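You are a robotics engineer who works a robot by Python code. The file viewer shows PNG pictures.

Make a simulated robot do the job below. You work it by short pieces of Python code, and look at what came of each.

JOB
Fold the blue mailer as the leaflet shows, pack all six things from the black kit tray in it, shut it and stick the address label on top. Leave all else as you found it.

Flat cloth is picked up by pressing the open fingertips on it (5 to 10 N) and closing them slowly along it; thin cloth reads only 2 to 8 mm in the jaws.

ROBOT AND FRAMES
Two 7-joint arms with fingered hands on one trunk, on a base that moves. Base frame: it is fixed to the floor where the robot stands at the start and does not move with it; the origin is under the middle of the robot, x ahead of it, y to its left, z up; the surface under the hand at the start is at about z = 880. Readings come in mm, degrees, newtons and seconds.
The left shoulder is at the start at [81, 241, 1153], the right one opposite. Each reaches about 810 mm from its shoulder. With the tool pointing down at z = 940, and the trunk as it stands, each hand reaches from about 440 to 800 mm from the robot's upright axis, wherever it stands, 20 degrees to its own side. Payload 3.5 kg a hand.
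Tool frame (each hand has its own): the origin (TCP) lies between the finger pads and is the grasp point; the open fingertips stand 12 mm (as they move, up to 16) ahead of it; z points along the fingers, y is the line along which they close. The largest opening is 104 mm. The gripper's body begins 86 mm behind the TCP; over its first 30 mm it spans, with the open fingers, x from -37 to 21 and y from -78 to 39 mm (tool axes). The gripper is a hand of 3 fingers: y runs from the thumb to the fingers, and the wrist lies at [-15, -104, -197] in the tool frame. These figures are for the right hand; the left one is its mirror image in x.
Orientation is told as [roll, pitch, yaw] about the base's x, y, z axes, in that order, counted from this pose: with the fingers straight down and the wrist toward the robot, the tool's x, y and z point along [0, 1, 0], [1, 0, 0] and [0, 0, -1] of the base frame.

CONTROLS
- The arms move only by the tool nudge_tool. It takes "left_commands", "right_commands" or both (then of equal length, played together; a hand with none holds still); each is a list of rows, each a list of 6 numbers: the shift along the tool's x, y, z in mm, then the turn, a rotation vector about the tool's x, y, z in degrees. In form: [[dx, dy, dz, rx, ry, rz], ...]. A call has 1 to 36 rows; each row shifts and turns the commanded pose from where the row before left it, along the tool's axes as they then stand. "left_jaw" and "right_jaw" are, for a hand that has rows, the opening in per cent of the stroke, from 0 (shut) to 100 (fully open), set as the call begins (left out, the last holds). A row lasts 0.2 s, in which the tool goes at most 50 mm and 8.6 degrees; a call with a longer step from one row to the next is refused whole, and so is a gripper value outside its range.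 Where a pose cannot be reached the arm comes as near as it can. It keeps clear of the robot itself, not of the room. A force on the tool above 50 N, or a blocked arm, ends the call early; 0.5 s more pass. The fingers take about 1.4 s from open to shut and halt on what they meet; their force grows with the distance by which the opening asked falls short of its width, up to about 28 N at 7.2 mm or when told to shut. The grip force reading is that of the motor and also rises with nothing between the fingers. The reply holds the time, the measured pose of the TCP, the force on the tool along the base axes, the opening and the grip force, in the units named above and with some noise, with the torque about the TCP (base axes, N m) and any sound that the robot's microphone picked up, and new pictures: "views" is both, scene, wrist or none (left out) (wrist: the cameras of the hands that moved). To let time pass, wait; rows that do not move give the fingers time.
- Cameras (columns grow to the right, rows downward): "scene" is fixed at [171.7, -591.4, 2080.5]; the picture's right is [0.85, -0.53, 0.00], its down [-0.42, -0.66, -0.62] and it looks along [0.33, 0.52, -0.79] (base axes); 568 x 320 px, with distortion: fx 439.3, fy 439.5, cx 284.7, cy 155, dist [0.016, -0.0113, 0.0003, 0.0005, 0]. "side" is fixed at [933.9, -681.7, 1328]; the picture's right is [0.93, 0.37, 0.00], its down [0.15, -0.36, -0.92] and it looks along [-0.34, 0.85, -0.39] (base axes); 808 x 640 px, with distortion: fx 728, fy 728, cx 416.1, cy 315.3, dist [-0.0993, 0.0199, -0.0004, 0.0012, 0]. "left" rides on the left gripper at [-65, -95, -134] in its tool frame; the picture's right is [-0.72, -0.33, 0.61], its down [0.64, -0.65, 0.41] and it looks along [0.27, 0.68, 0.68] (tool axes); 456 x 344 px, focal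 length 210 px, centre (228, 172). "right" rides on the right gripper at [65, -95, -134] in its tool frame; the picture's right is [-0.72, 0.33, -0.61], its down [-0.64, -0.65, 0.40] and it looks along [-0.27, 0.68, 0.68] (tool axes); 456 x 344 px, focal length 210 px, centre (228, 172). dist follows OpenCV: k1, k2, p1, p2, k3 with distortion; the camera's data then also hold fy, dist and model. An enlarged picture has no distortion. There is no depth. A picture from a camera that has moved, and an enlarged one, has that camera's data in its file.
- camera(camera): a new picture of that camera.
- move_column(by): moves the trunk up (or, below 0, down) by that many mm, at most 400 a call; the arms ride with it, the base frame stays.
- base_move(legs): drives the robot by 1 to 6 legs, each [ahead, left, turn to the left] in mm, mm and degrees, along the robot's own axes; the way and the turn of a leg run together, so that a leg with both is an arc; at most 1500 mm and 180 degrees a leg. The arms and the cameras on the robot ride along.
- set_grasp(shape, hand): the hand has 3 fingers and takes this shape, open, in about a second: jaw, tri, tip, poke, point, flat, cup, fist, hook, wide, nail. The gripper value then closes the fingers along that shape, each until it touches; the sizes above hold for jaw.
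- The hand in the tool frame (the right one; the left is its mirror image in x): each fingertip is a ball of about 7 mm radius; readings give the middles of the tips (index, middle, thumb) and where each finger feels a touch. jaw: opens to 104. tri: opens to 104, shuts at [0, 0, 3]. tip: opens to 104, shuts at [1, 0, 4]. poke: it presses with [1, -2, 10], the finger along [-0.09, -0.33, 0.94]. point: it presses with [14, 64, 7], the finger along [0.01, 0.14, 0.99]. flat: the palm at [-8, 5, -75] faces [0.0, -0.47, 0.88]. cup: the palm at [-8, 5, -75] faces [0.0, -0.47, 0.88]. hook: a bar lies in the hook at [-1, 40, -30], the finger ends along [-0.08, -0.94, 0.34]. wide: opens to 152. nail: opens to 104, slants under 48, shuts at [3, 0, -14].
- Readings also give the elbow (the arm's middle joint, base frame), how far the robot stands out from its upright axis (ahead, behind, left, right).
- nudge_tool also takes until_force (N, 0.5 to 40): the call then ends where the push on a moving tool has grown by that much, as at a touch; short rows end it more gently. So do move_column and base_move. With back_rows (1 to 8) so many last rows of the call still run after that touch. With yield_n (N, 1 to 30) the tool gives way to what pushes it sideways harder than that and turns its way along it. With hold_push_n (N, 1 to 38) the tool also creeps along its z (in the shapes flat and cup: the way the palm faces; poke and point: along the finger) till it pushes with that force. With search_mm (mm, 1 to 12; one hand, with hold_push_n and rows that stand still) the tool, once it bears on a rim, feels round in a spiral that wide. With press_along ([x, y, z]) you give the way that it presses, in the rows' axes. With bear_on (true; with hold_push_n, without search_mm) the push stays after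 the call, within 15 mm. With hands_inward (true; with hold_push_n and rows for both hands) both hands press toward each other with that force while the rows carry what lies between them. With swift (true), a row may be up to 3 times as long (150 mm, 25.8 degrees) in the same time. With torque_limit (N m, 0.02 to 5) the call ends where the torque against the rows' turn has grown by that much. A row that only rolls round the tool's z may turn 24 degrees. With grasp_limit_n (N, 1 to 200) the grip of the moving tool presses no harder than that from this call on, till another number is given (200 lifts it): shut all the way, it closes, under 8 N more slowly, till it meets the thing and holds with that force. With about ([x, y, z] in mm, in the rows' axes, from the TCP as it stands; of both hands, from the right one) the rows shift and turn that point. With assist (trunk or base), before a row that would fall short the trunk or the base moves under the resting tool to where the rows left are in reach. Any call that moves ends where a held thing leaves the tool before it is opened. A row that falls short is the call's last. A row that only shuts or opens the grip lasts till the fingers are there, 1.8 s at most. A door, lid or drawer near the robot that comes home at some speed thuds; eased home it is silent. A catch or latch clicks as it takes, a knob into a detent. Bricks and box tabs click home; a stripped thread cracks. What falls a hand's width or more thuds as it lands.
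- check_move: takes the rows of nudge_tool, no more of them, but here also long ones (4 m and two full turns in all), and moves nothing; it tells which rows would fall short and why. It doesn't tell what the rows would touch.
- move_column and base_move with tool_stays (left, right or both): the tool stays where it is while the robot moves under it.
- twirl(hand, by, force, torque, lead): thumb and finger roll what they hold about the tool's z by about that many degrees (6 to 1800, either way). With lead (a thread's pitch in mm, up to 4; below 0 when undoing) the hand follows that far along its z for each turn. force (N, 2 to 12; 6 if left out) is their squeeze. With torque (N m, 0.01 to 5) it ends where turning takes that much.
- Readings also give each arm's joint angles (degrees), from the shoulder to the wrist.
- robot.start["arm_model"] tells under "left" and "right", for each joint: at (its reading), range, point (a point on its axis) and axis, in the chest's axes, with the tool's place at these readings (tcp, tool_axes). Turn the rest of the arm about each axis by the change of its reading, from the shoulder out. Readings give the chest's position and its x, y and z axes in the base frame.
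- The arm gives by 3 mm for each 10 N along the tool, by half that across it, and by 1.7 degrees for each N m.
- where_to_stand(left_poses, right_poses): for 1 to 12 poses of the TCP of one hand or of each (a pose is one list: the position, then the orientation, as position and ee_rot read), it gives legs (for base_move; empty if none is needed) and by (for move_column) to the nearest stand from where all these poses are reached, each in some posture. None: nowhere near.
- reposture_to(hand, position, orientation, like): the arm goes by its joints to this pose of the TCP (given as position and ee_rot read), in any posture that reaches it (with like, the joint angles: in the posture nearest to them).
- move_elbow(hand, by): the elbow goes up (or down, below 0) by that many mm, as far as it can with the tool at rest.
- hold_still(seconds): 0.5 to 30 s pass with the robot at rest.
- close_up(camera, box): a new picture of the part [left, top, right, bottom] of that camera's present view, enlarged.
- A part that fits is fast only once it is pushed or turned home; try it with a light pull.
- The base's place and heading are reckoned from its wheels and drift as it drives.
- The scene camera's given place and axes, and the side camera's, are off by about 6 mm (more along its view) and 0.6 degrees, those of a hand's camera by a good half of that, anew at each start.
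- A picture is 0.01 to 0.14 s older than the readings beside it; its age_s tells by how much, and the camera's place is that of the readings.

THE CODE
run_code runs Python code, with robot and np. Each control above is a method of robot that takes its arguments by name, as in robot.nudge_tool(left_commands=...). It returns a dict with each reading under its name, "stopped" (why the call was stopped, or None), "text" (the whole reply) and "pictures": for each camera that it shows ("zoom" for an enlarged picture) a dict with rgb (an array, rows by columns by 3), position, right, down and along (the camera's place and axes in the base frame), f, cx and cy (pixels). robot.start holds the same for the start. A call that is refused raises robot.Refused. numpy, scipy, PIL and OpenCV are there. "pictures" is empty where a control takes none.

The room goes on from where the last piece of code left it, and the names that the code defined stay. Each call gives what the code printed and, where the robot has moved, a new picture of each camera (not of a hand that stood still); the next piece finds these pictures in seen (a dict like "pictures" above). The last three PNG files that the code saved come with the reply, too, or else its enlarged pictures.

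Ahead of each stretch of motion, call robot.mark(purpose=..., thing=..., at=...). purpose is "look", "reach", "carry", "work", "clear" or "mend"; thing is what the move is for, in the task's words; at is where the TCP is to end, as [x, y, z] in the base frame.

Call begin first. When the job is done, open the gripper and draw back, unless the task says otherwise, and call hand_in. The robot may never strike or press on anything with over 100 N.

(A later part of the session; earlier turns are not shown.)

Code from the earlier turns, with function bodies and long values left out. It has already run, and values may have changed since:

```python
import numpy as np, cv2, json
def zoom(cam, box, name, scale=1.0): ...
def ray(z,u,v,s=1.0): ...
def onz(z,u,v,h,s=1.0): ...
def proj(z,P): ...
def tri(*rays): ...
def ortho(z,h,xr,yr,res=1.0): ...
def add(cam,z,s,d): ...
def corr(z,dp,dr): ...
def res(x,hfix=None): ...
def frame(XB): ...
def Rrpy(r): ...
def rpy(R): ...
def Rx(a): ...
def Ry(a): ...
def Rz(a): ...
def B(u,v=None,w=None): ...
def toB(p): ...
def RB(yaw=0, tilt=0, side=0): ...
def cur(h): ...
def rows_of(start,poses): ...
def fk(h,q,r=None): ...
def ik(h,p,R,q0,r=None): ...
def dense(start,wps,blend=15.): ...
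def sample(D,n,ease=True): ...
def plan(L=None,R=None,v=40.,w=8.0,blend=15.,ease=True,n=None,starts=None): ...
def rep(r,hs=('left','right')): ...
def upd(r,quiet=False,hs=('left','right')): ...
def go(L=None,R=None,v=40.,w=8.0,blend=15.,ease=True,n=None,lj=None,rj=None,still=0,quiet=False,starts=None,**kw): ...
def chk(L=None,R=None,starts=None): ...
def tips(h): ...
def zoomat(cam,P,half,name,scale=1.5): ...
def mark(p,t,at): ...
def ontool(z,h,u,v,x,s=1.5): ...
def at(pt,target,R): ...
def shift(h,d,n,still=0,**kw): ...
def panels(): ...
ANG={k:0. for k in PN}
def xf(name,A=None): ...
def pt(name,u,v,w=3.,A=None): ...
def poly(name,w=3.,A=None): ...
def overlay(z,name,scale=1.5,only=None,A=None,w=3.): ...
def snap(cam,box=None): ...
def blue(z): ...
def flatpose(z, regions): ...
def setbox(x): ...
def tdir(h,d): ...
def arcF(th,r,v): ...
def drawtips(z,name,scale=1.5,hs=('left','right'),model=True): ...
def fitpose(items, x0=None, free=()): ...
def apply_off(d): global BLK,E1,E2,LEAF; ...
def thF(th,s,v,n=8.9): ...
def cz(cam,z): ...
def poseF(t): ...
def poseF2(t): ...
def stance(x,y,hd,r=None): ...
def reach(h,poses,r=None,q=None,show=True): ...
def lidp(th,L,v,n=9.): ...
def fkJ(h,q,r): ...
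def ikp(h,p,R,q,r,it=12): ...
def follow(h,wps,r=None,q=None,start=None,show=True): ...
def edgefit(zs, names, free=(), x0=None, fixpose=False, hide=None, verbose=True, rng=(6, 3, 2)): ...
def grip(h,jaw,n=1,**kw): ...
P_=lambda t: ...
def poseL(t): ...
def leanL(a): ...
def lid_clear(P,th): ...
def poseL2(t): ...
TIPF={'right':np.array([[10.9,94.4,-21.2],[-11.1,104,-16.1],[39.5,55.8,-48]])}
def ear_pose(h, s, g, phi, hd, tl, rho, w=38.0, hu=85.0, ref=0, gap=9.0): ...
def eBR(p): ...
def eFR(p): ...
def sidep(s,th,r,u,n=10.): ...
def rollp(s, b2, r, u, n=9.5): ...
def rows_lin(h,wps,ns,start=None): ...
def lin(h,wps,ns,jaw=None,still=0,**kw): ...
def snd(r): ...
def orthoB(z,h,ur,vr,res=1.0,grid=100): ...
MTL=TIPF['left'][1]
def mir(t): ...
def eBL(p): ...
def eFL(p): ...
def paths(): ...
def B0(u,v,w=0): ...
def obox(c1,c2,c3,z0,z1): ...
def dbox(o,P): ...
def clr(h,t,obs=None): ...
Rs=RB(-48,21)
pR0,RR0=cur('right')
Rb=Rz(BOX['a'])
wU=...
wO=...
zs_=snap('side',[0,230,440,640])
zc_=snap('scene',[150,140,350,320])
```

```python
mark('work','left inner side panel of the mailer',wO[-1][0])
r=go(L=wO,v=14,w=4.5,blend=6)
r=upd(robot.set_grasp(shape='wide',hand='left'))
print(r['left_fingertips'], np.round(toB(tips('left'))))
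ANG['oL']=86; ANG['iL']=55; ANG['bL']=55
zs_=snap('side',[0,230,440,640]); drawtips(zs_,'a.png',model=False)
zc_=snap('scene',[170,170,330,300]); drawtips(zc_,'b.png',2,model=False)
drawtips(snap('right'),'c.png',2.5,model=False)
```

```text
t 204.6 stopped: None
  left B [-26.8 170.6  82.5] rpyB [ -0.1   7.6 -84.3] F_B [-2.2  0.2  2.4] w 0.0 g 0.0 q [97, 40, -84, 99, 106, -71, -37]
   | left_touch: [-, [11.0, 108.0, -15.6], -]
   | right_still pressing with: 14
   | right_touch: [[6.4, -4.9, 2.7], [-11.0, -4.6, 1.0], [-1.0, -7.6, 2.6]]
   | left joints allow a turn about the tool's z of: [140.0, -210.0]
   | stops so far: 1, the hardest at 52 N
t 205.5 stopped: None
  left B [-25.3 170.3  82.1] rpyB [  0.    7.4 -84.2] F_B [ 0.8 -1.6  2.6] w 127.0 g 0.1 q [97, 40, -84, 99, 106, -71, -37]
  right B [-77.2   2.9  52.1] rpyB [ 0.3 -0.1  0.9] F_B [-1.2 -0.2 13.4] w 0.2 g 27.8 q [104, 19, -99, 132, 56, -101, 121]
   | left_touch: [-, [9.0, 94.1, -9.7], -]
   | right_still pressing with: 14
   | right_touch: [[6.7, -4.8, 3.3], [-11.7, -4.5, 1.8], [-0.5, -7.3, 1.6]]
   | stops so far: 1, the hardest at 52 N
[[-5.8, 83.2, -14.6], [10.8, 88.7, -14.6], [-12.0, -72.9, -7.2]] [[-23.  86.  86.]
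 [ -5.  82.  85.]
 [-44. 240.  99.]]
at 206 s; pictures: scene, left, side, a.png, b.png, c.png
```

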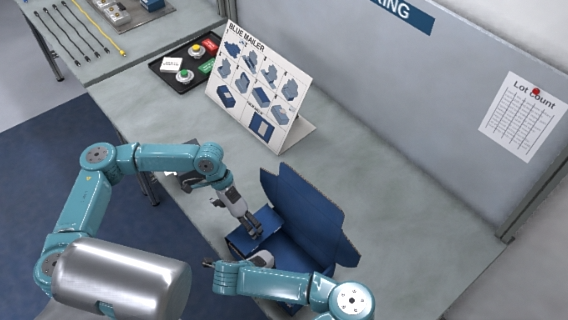

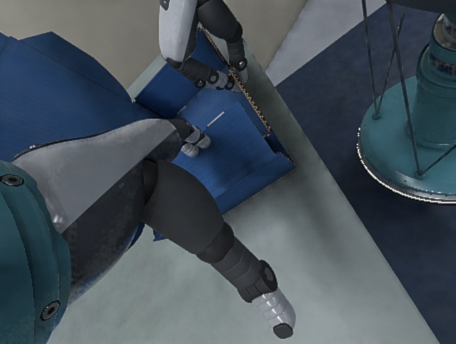

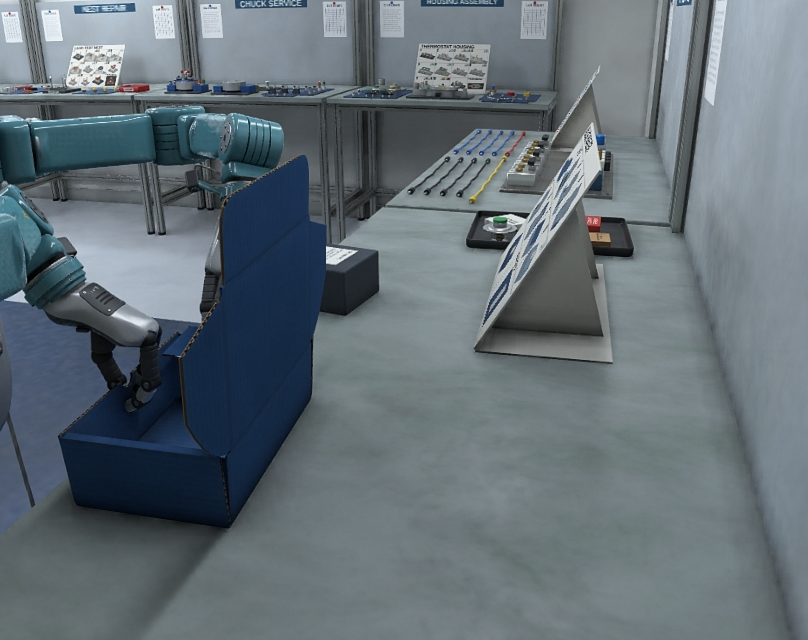

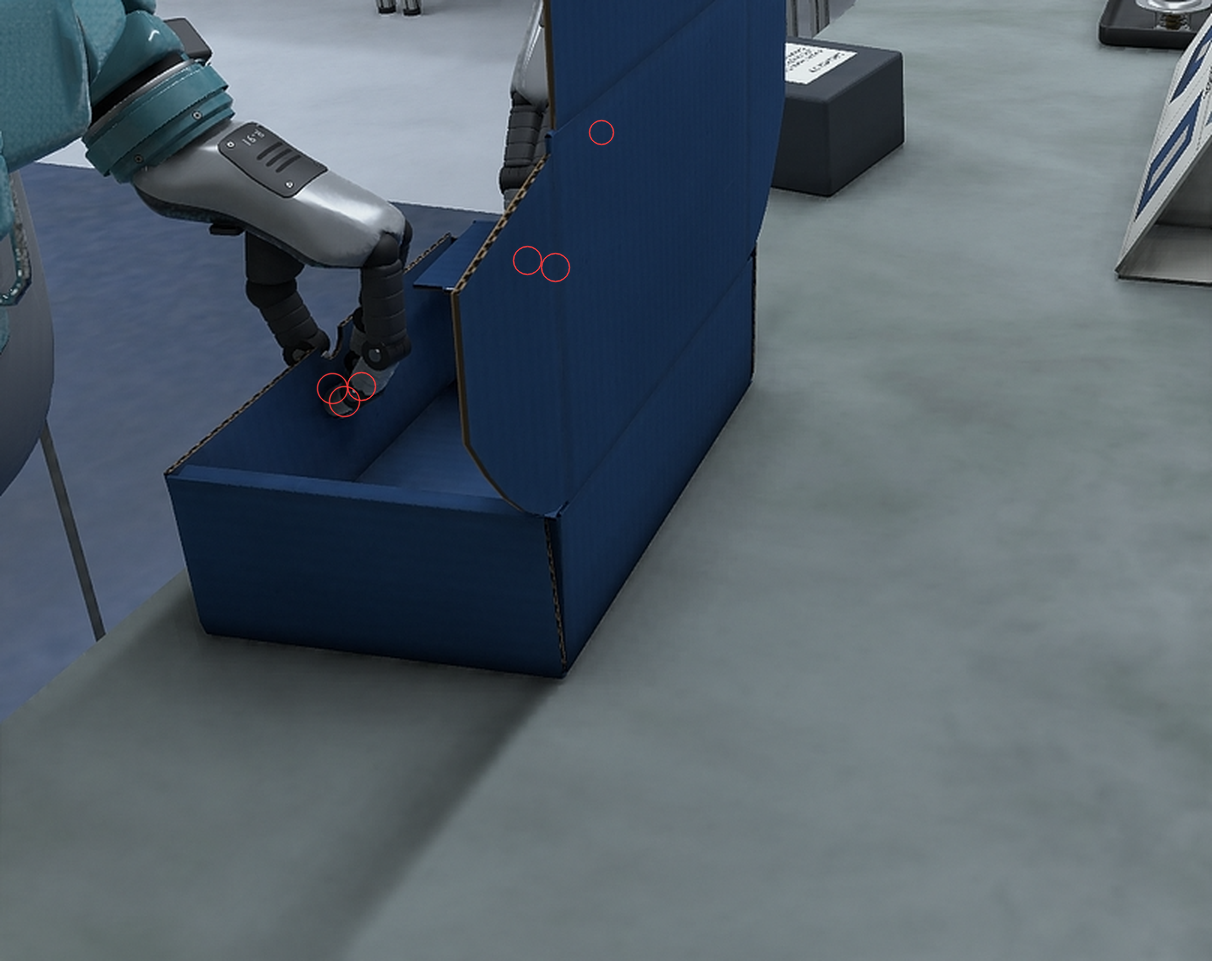

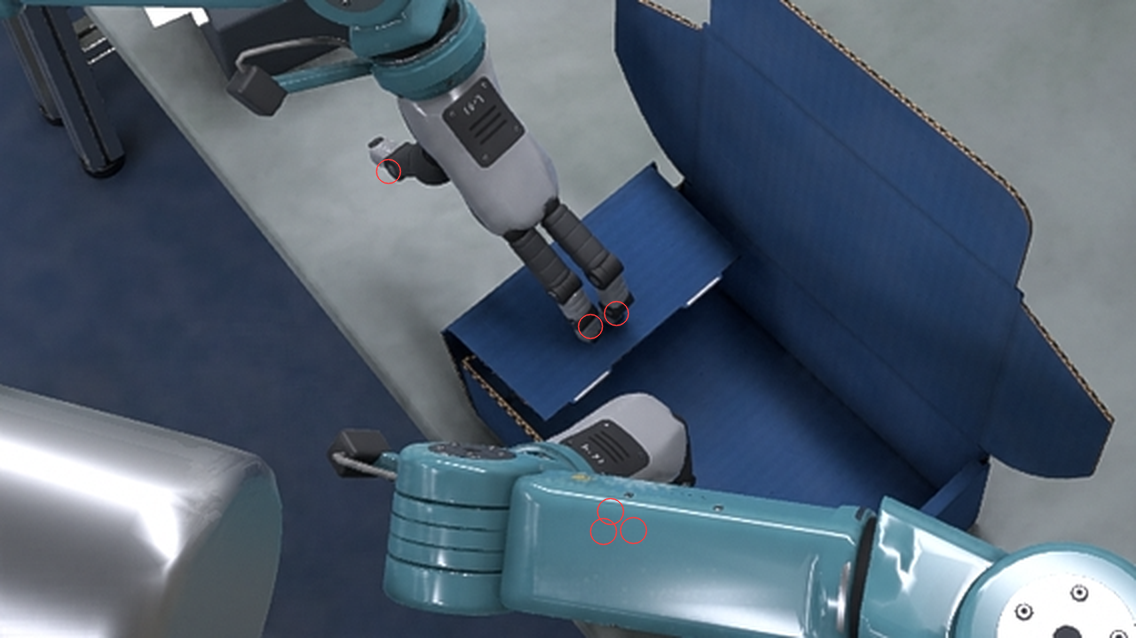

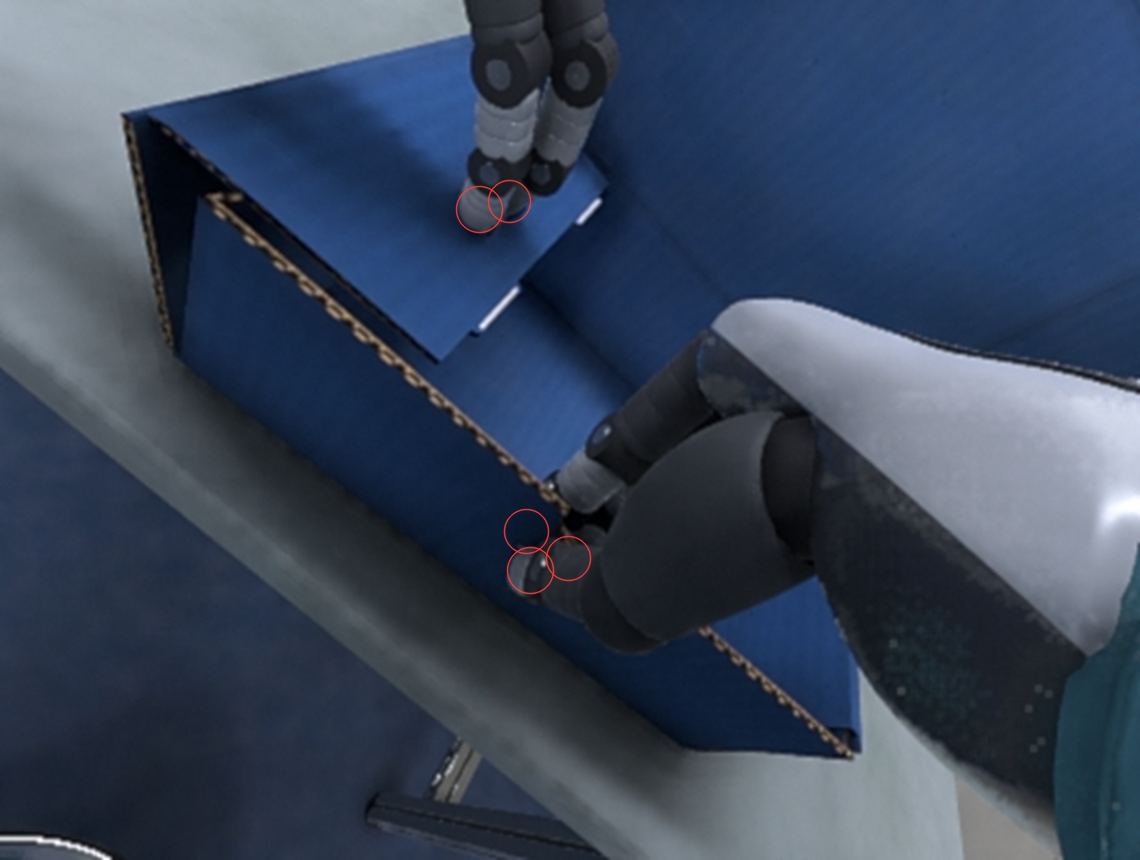

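```python
mark('work','left inner side panel of the mailer',B(-2,122,36))
r=lin('left',[(B(-8,109,86),RB(-86,0)),(B(-6,107,58),RB(-88,0))],[4,3],jaw=43,still=1,grasp_limit_n=200)
print(r['left_fingertips'], np.round(toB(tips('left'))))
zc_=snap('scene',[170,170,330,300]); drawtips(zc_,'b.png',2,model=False)
drawtips(snap('right'),'c.png',2.5,model=False)
```

```text
t 207.9 stopped: None
  left B [ -6.8 104.2  61.9] rpyB [  0.2  -0.3 -87.8] F_B [-0.6 -3.3  9. ] w 69.1 g 2.9 q [92, 32, -83, 93, 108, -64, -42]
   | left_touch: [[-5.3, 39.0, 7.8], [14.1, 46.8, 11.2], -]
   | right_still pressing with: 14
   | right_touch: [[6.4, -4.3, 3.4], [-11.6, -4.2, 2.0], [-1.4, -6.4, 2.5]]
   | left joints allow a turn about the tool's z of: [130.0, -200.0]
   | stops so far: 1, the hardest at 52 N
[[-5.7, 42.3, 4.4], [11.5, 44.9, 3.4], [0.1, -40.8, 3.9]] [[-11.  62.  58.]
 [  6.  60.  59.]
 [ -8. 145.  58.]]
at 208 s; pictures: scene, left, side, b.png, c.png
```

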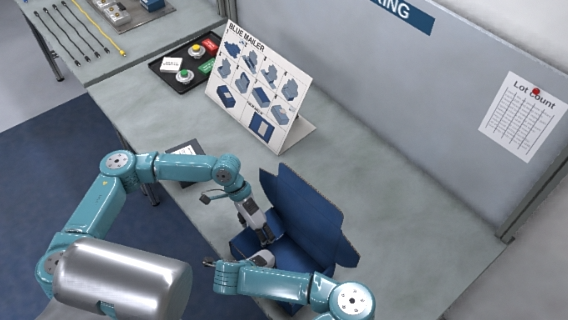

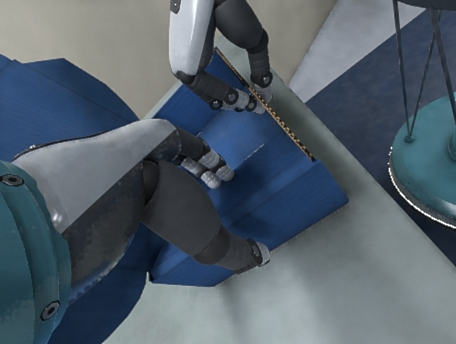

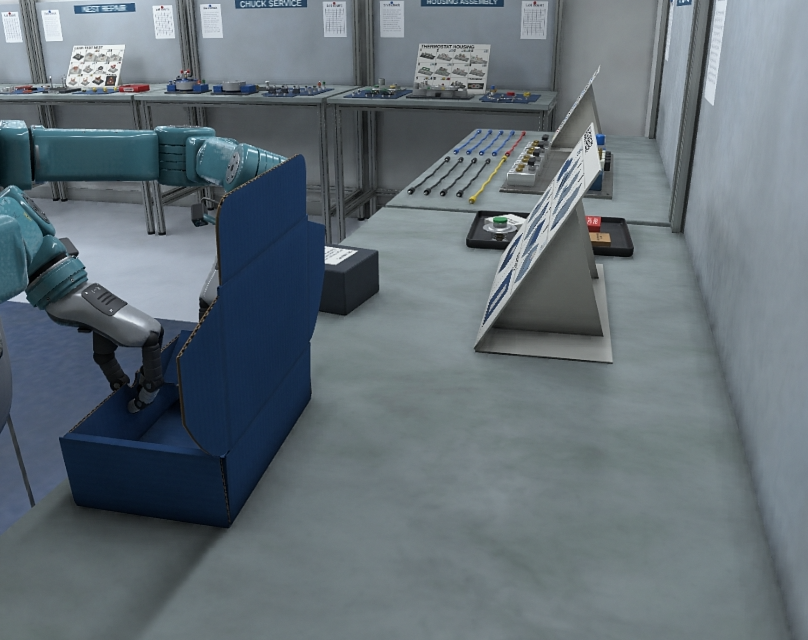

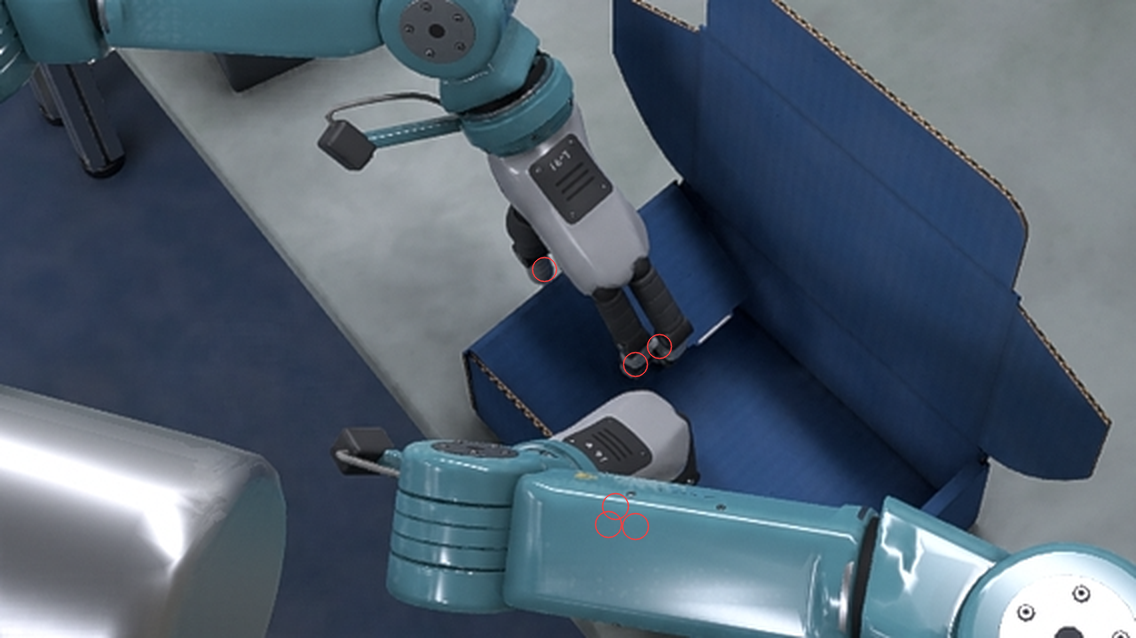

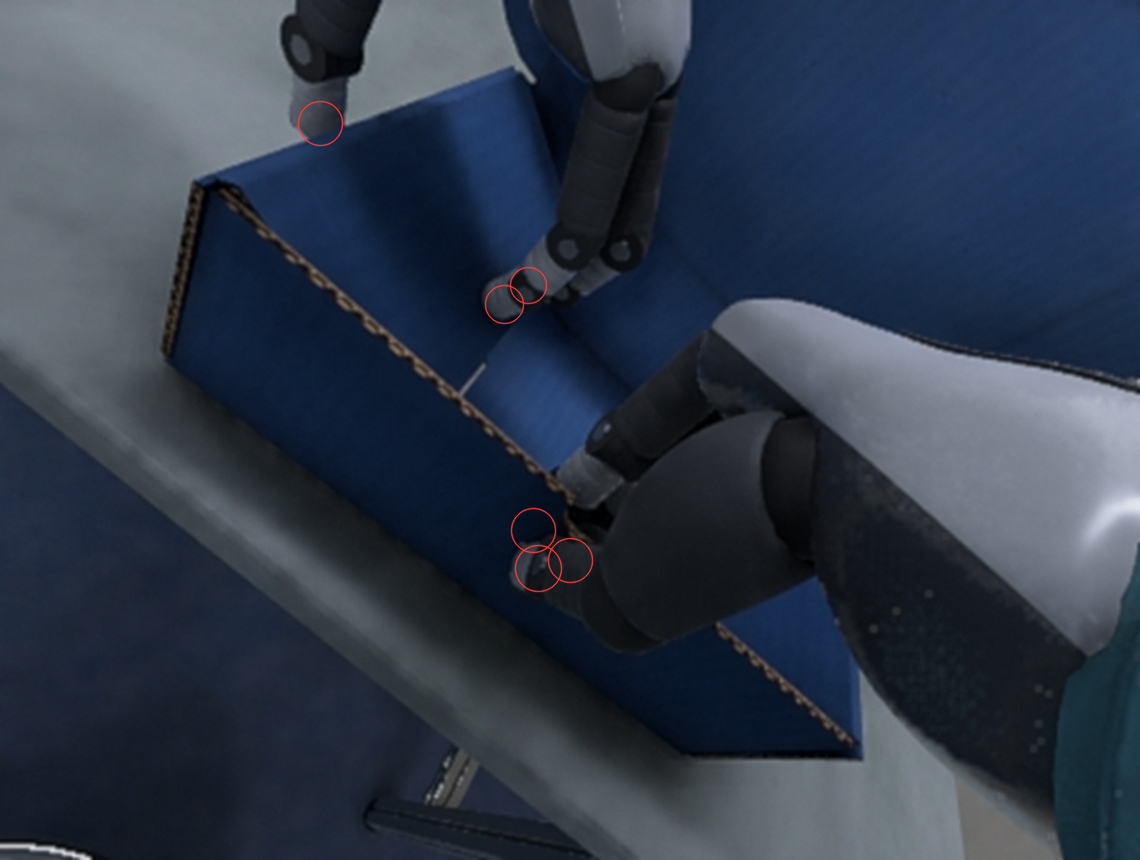

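```python
r=lin('left',[(B(-4,110,46),RB(-89,0))],[2],jaw=22)
print(r['left_fingertips'], np.round(toB(tips('left')))); snd(r)
if not r['stopped']:
    r=lin('left',[(B(-3,121.5,40),RB(-90,0))],[2],jaw=0,still=4)
    print(r['left_fingertips'], np.round(toB(tips('left')))); snd(r)
zc_=snap('scene',[170,170,330,300]); drawtips(zc_,'b.png',2,model=False)
drawtips(snap('right'),'c.png',2.5,model=False)
```

```text
t 208.9 stopped: None
  left B [ -3.  115.9  40.9] rpyB [ -0.3   1.2 -88.8] F_B [-1.9  5.1  4.1] w 34.3 g 18.2 q [91, 31, -83, 90, 107, -65, -45]
   | left_touch: [[-4.5, 14.0, 5.4], -, [-1.3, -11.6, 0.8]]
   | right_still pressing with: 14
   | right_touch: [[5.2, -5.6, 3.1], [-6.8, -4.8, 1.3], [-0.9, -7.6, 2.4]]
   | left joints allow a turn about the tool's z of: [130.0, -200.0]
   | stops so far: 1, the hardest at 52 N
[[-5.4, 18.2, 2.6], [10.9, 24.8, 1.9], [-1.2, -17.5, 0.3]] [[ -8.  98.  38.]
 [  8.  91.  38.]
 [ -5. 133.  41.]]
SOUND []
t 210.4 stopped: None
  left B [ -4.2 119.8  42.9] rpyB [  0.1  -0.2 -90. ] F_B [1.4 1.3 6. ] w 22.3 g 28.2 q [91, 32, -84, 90, 109, -65, -48]
   | left_mean force: [-0.43, 2.46, 6.34]
   | left_touch: [[-6.4, 13.0, 4.1], [11.1, 12.8, 4.0], [-1.8, -7.8, 1.3]]
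   | right_mean force: [0.77, -1.35, 12.44]
   | right_still pressing with: 14
   | right_touch: [[6.6, -5.6, 3.0], [-11.9, -4.9, 2.0], [-1.2, -8.7, 1.8]]
   | left joints allow a turn about the tool's z of: [130.0, -200.0]
   | stops so far: 1, the hardest at 52 N
[[-6.6, 16.8, 3.2], [11.1, 18.0, 2.2], [-0.7, -13.0, 0.9]] [[-11. 103.  40.]
 [  7. 102.  41.]
 [ -5. 133.  42.]]
SOUND []
at 210 s; pictures: scene, left, side, b.png, c.png
```

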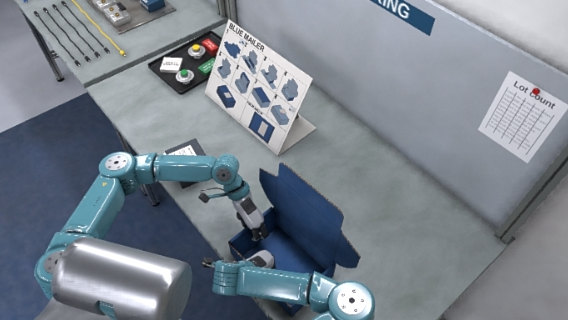

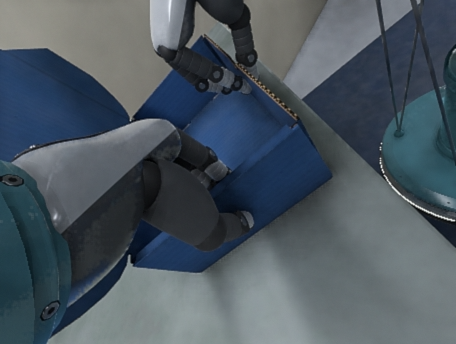

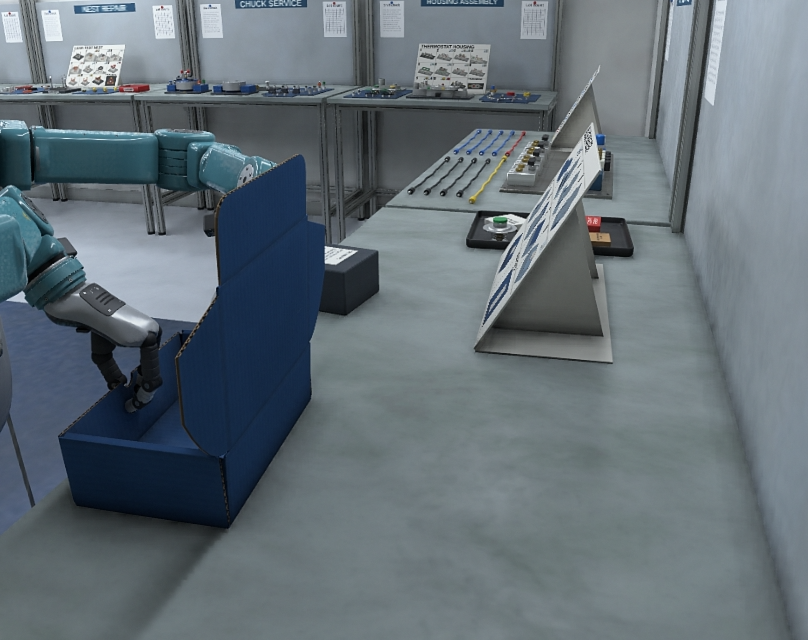

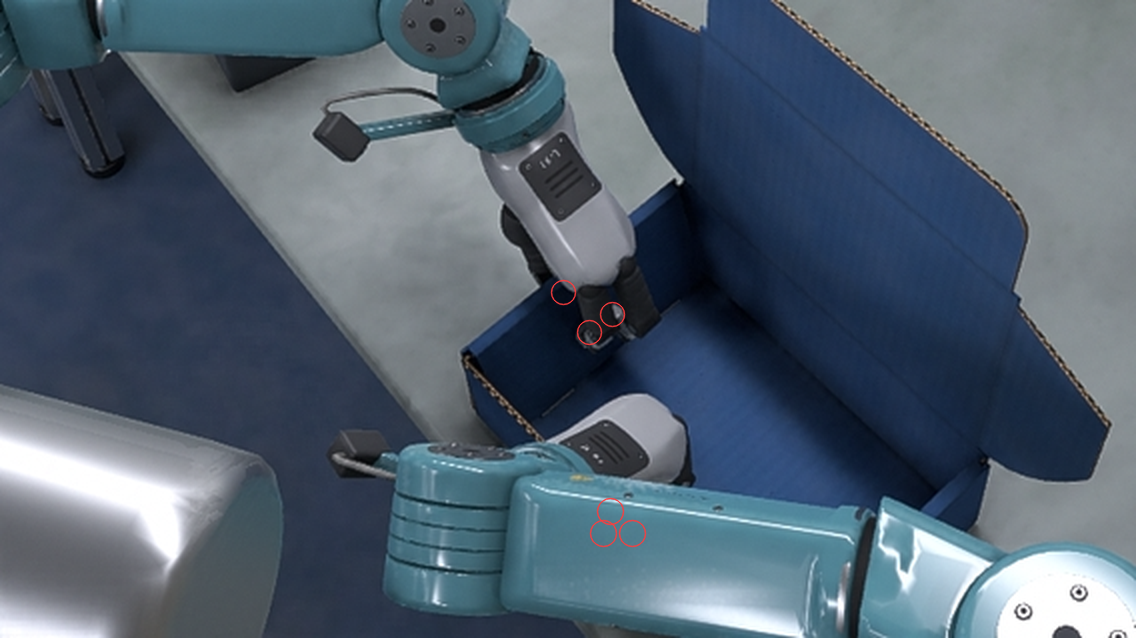

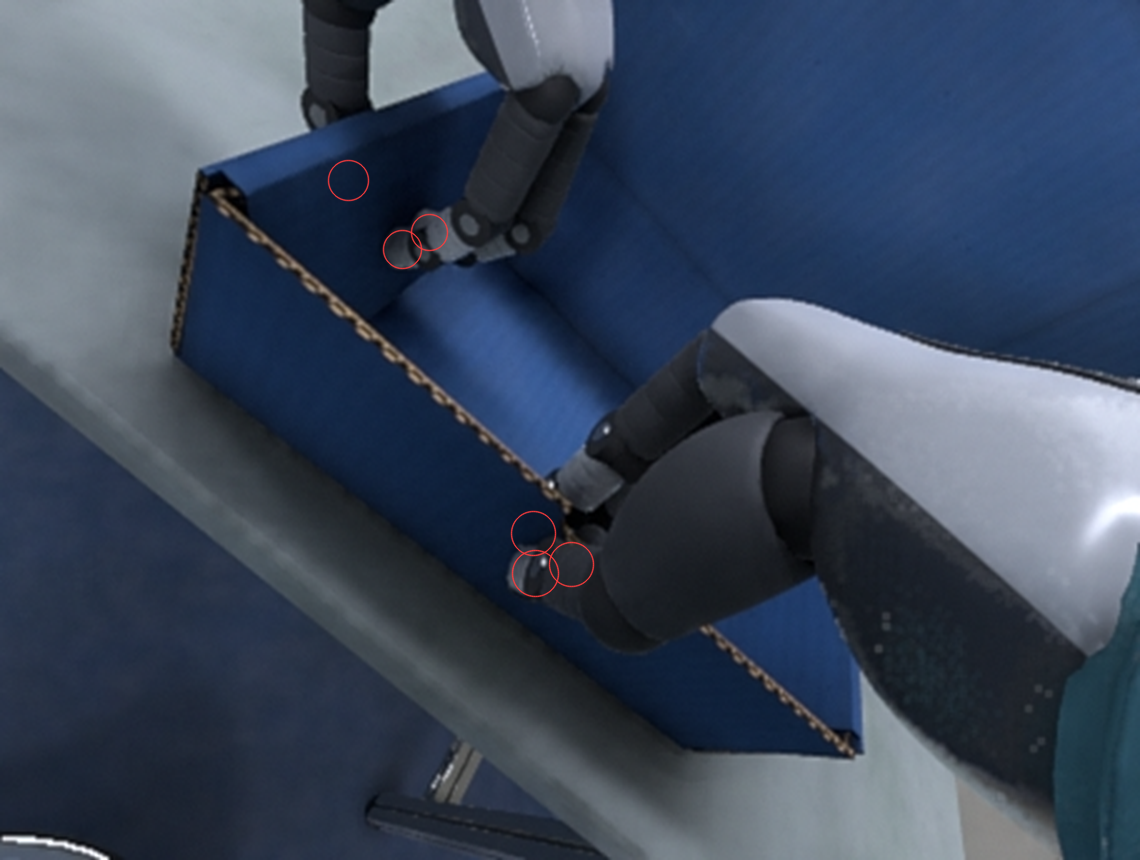

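```python
r=shift('left',[0,1,5],2,still=3,left_jaw=0)
print(r['left_fingertips'], np.round(toB(tips('left')))); snd(r)
zc_=zoomat('scene',B(0,110,30),35,'b.png',2)
z3=zoomat('right',B(0,118,30),70,'c.png',2)
```

```text
t 211.8 stopped: None
  left B [ -4.  121.   44.2] rpyB [  0.   -0.3 -90. ] F_B [-2.1  0.8  0.7] w 21.7 g 28.0 q [91, 32, -84, 90, 109, -65, -48]
  right B [-77.5   1.6  52.4] rpyB [ 0.3 -0.1  1. ] F_B [ 0.  -1.7 12.4] w 0.2 g 28.4 q [104, 19, -99, 133, 56, -102, 122]
   | left_mean force: [-0.16, 0.99, -0.13]
   | left_touch: [[-6.0, 11.5, 3.5], [11.4, 11.6, 3.5], [-2.0, -7.6, 0.6]]
   | right_mean force: [-0.5, -1.53, 13.37]
   | right_still pressing with: 14
   | right_touch: [[6.5, -5.1, 2.9], [-12.4, -4.8, 1.8], [-1.5, -7.9, 2.3]]
   | left joints allow a turn about the tool's z of: [130.0, -200.0]
   | stops so far: 1, the hardest at 52 N
[[-5.6, 16.0, 2.6], [11.1, 17.1, 2.0], [-1.6, -12.2, 0.4]] [[-10. 105.  42.]
 [  7. 104.  42.]
 [ -6. 133.  44.]]
SOUND []
at 213 s; pictures: scene, left, side, b.png, c.png
```

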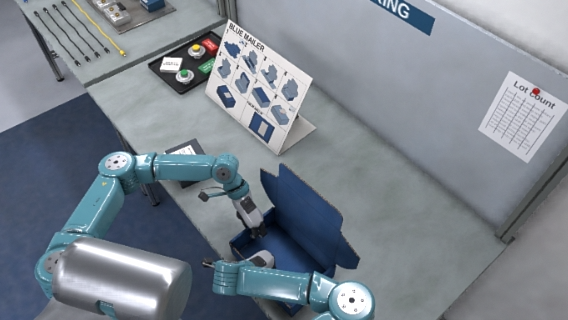

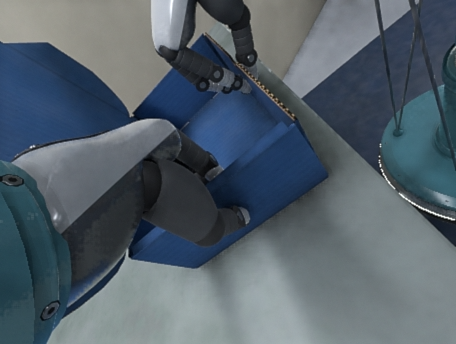

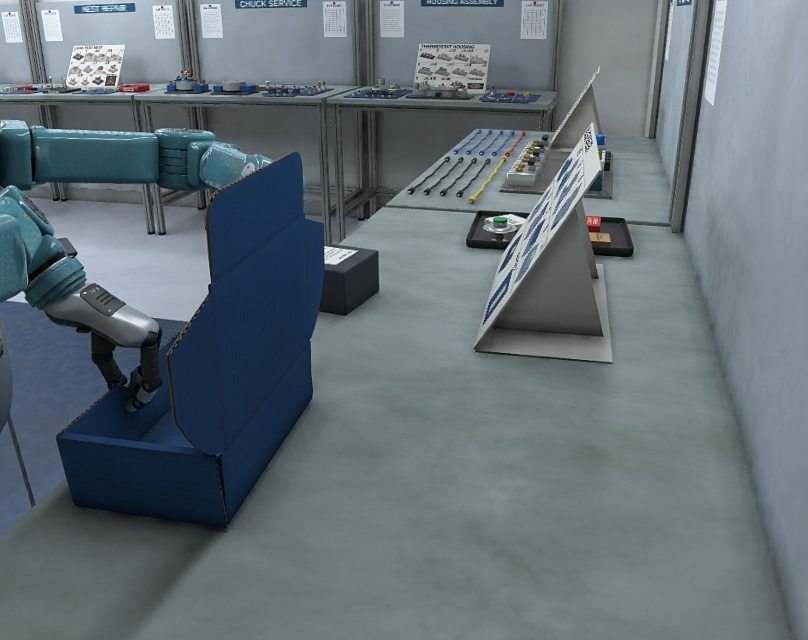

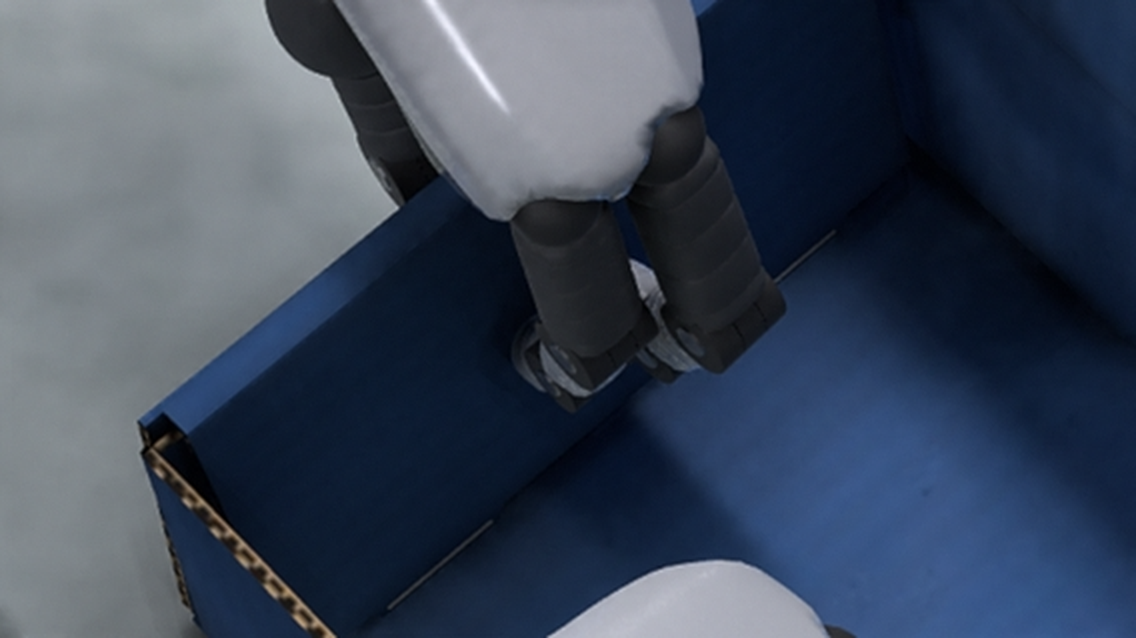

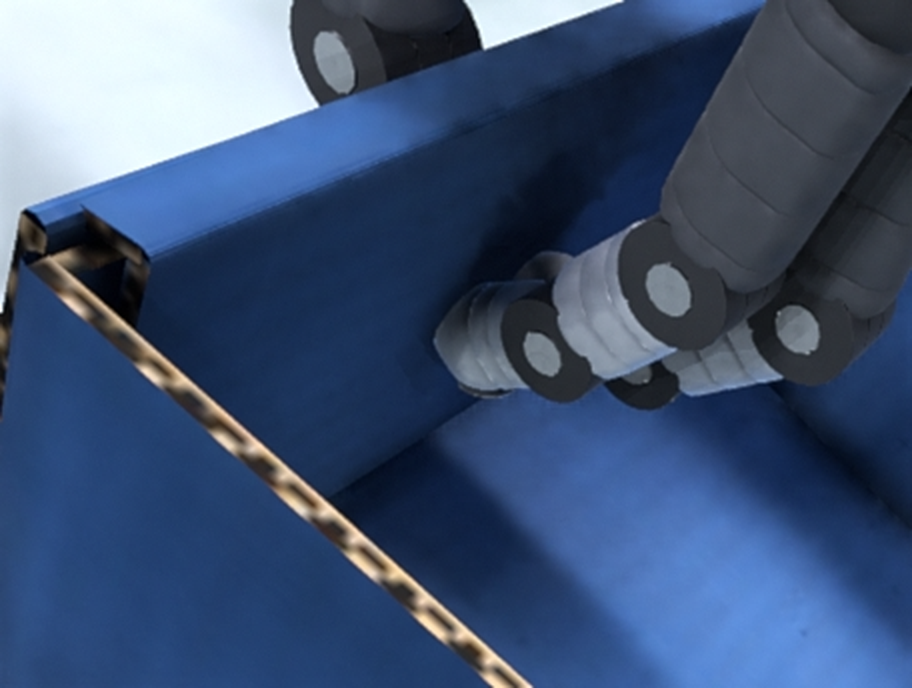

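```python
mark('mend','left inner side panel of the mailer',B(-3,121,24))
r=lin('left',[(B(-3,113,25),RB(-90,0))],[3],jaw=26)
print(r['left_fingertips'], np.round(toB(tips('left')))); snd(r)
r=lin('left',[(B(-3,121.5,26),RB(-90,3))],[2],jaw=0,still=5)
print(r['left_fingertips'], np.round(toB(tips('left')))); snd(r)
zc_=zoomat('scene',B(0,110,30),35,'b.png',2)
z3=zoomat('right',B(0,118,30),70,'c.png',2)
```

```text
t 214.7 stopped: None
  left B [ -1.  113.1  25.4] rpyB [  0.   -0.2 -90.1] F_B [-0.1 -0.1  0.2] w 39.4 g 0.1 q [89, 31, -84, 89, 108, -63, -48]
   | right_still pressing with: 14
   | right_touch: [[5.9, -4.2, 2.9], [-12.2, -5.4, 2.5], [-1.5, -8.4, 1.8]]
   | left joints allow a turn about the tool's z of: [130.0, -200.0]
   | heard: click, click
   | stops so far: 1, the hardest at 52 N
[[-5.8, 27.0, 4.0], [11.1, 27.1, 3.7], [-0.8, -28.1, 2.6]] [[ -7.  86.  21.]
 [ 10.  86.  22.]
 [ -2. 141.  23.]]
SOUND ['heard: click, click']
t 216.6 stopped: None
  left B [ -4.2 121.5  28.2] rpyB [ -0.2  -2.6 -90.2] F_B [-3.   1.2  0.1] w 3.4 g 28.3 q [87, 33, -83, 89, 110, -63, -51]
   | left_mean force: [-0.29, 0.03, 0.46]
   | left_touch: [[-3.3, 4.9, 3.0], [11.7, 4.2, 4.8], [-0.2, -5.5, 2.9]]
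   | right_mean force: [1.1, -2.11, 13.06]
   | right_still pressing with: 14
   | right_touch: [[7.1, -4.0, 3.4], [-11.8, -5.8, 0.9], [-1.2, -8.2, 2.5]]
   | left joints allow a turn about the tool's z of: [130.0, -200.0]
   | stops so far: 1, the hardest at 52 N
[[-4.1, 8.7, 2.6], [10.7, 10.4, 4.0], [-0.6, -8.8, 2.7]] [[ -8. 113.  26.]
 [  6. 111.  25.]
 [ -5. 130.  25.]]
SOUND []
at 217 s; pictures: scene, left, side, b.png, c.png
```

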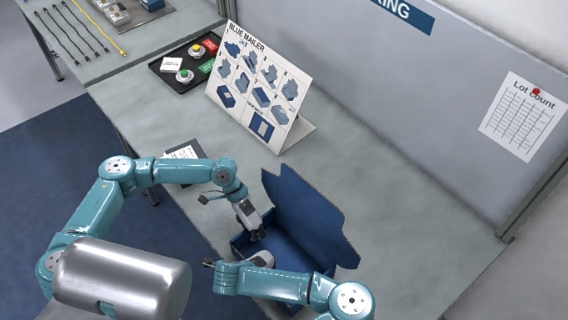

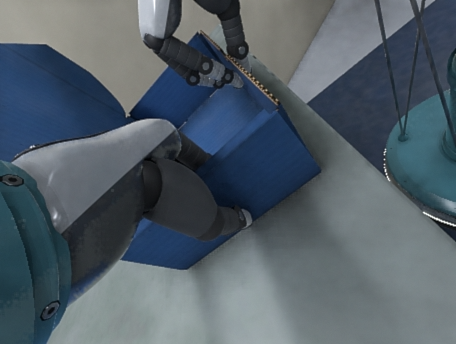

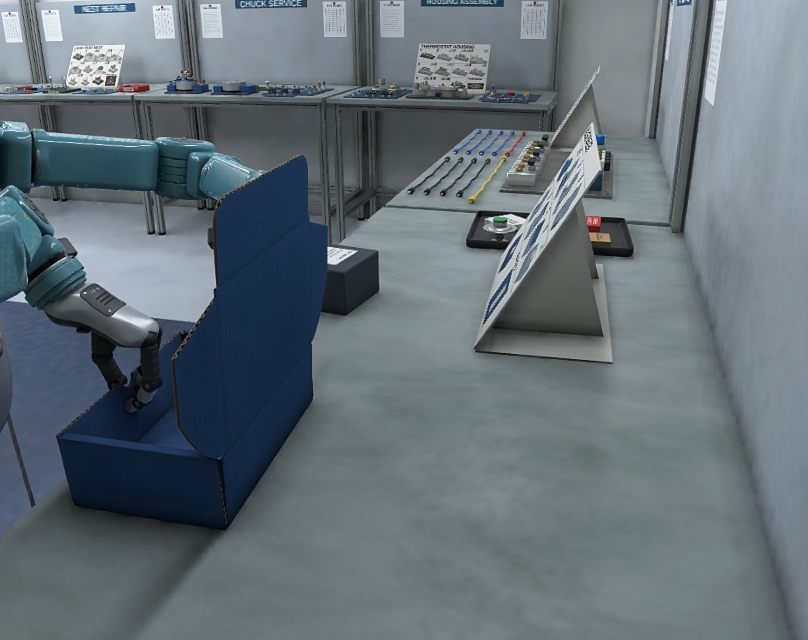

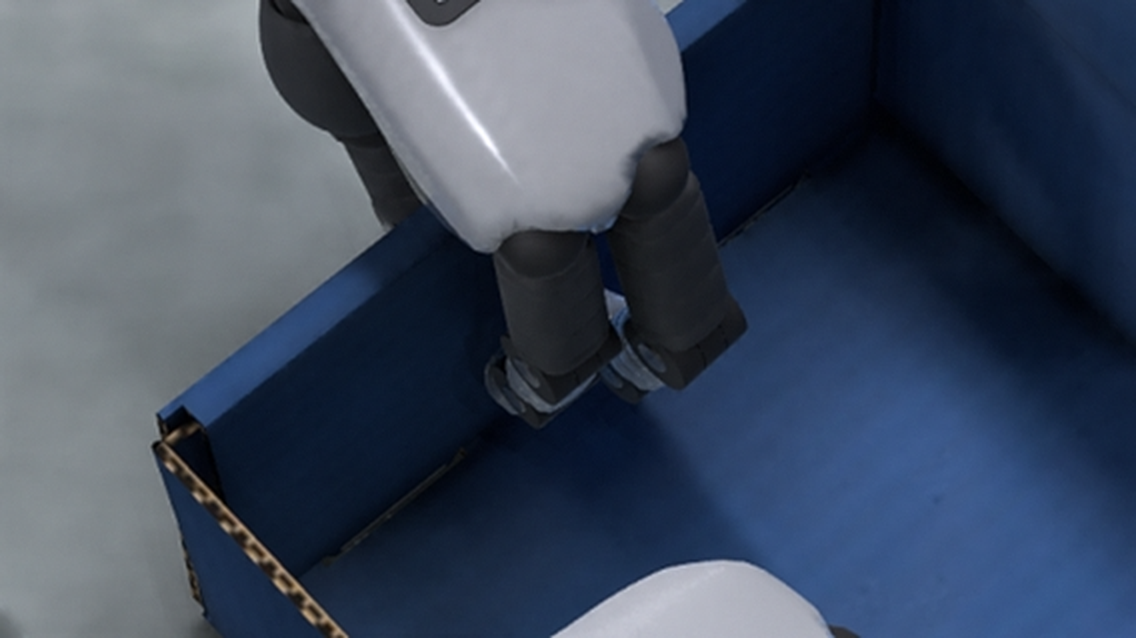

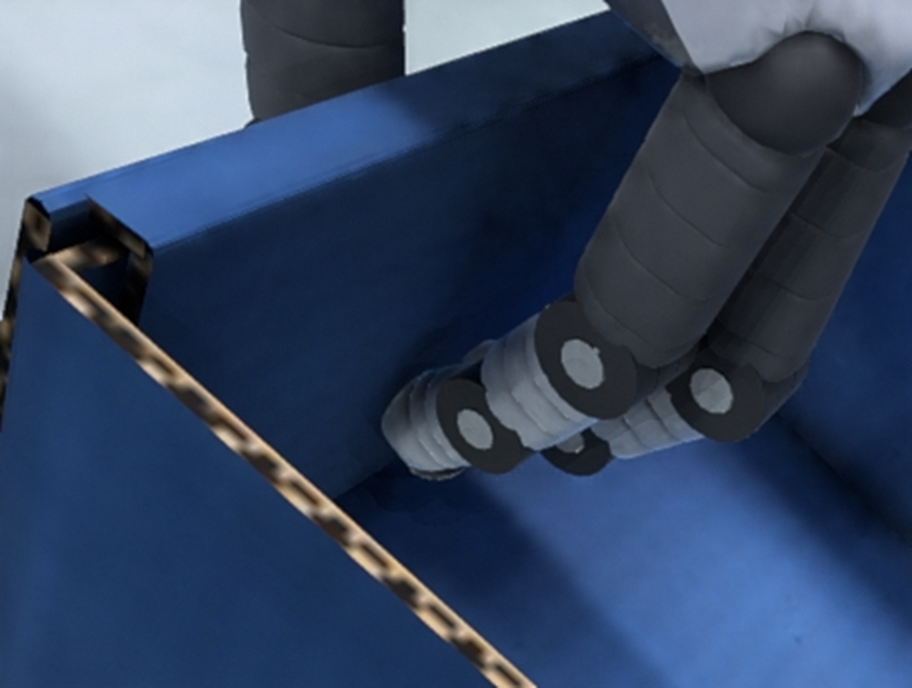

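```python
ANG.update(oL=90,bL=90,iL=90,eFL=90,eBL=90,back=89,front=89)
zt1=zoomat('scene',B0(380,900,15),48,'a.png',2)
zt2=zoomat('side',B0(380,900,15),95,'b.png',1.5)
zl=zoomat('scene',B0(360,510,110),95,'c.png',2)
```

```text
at 217 s; pictures: a.png, b.png, c.png
```

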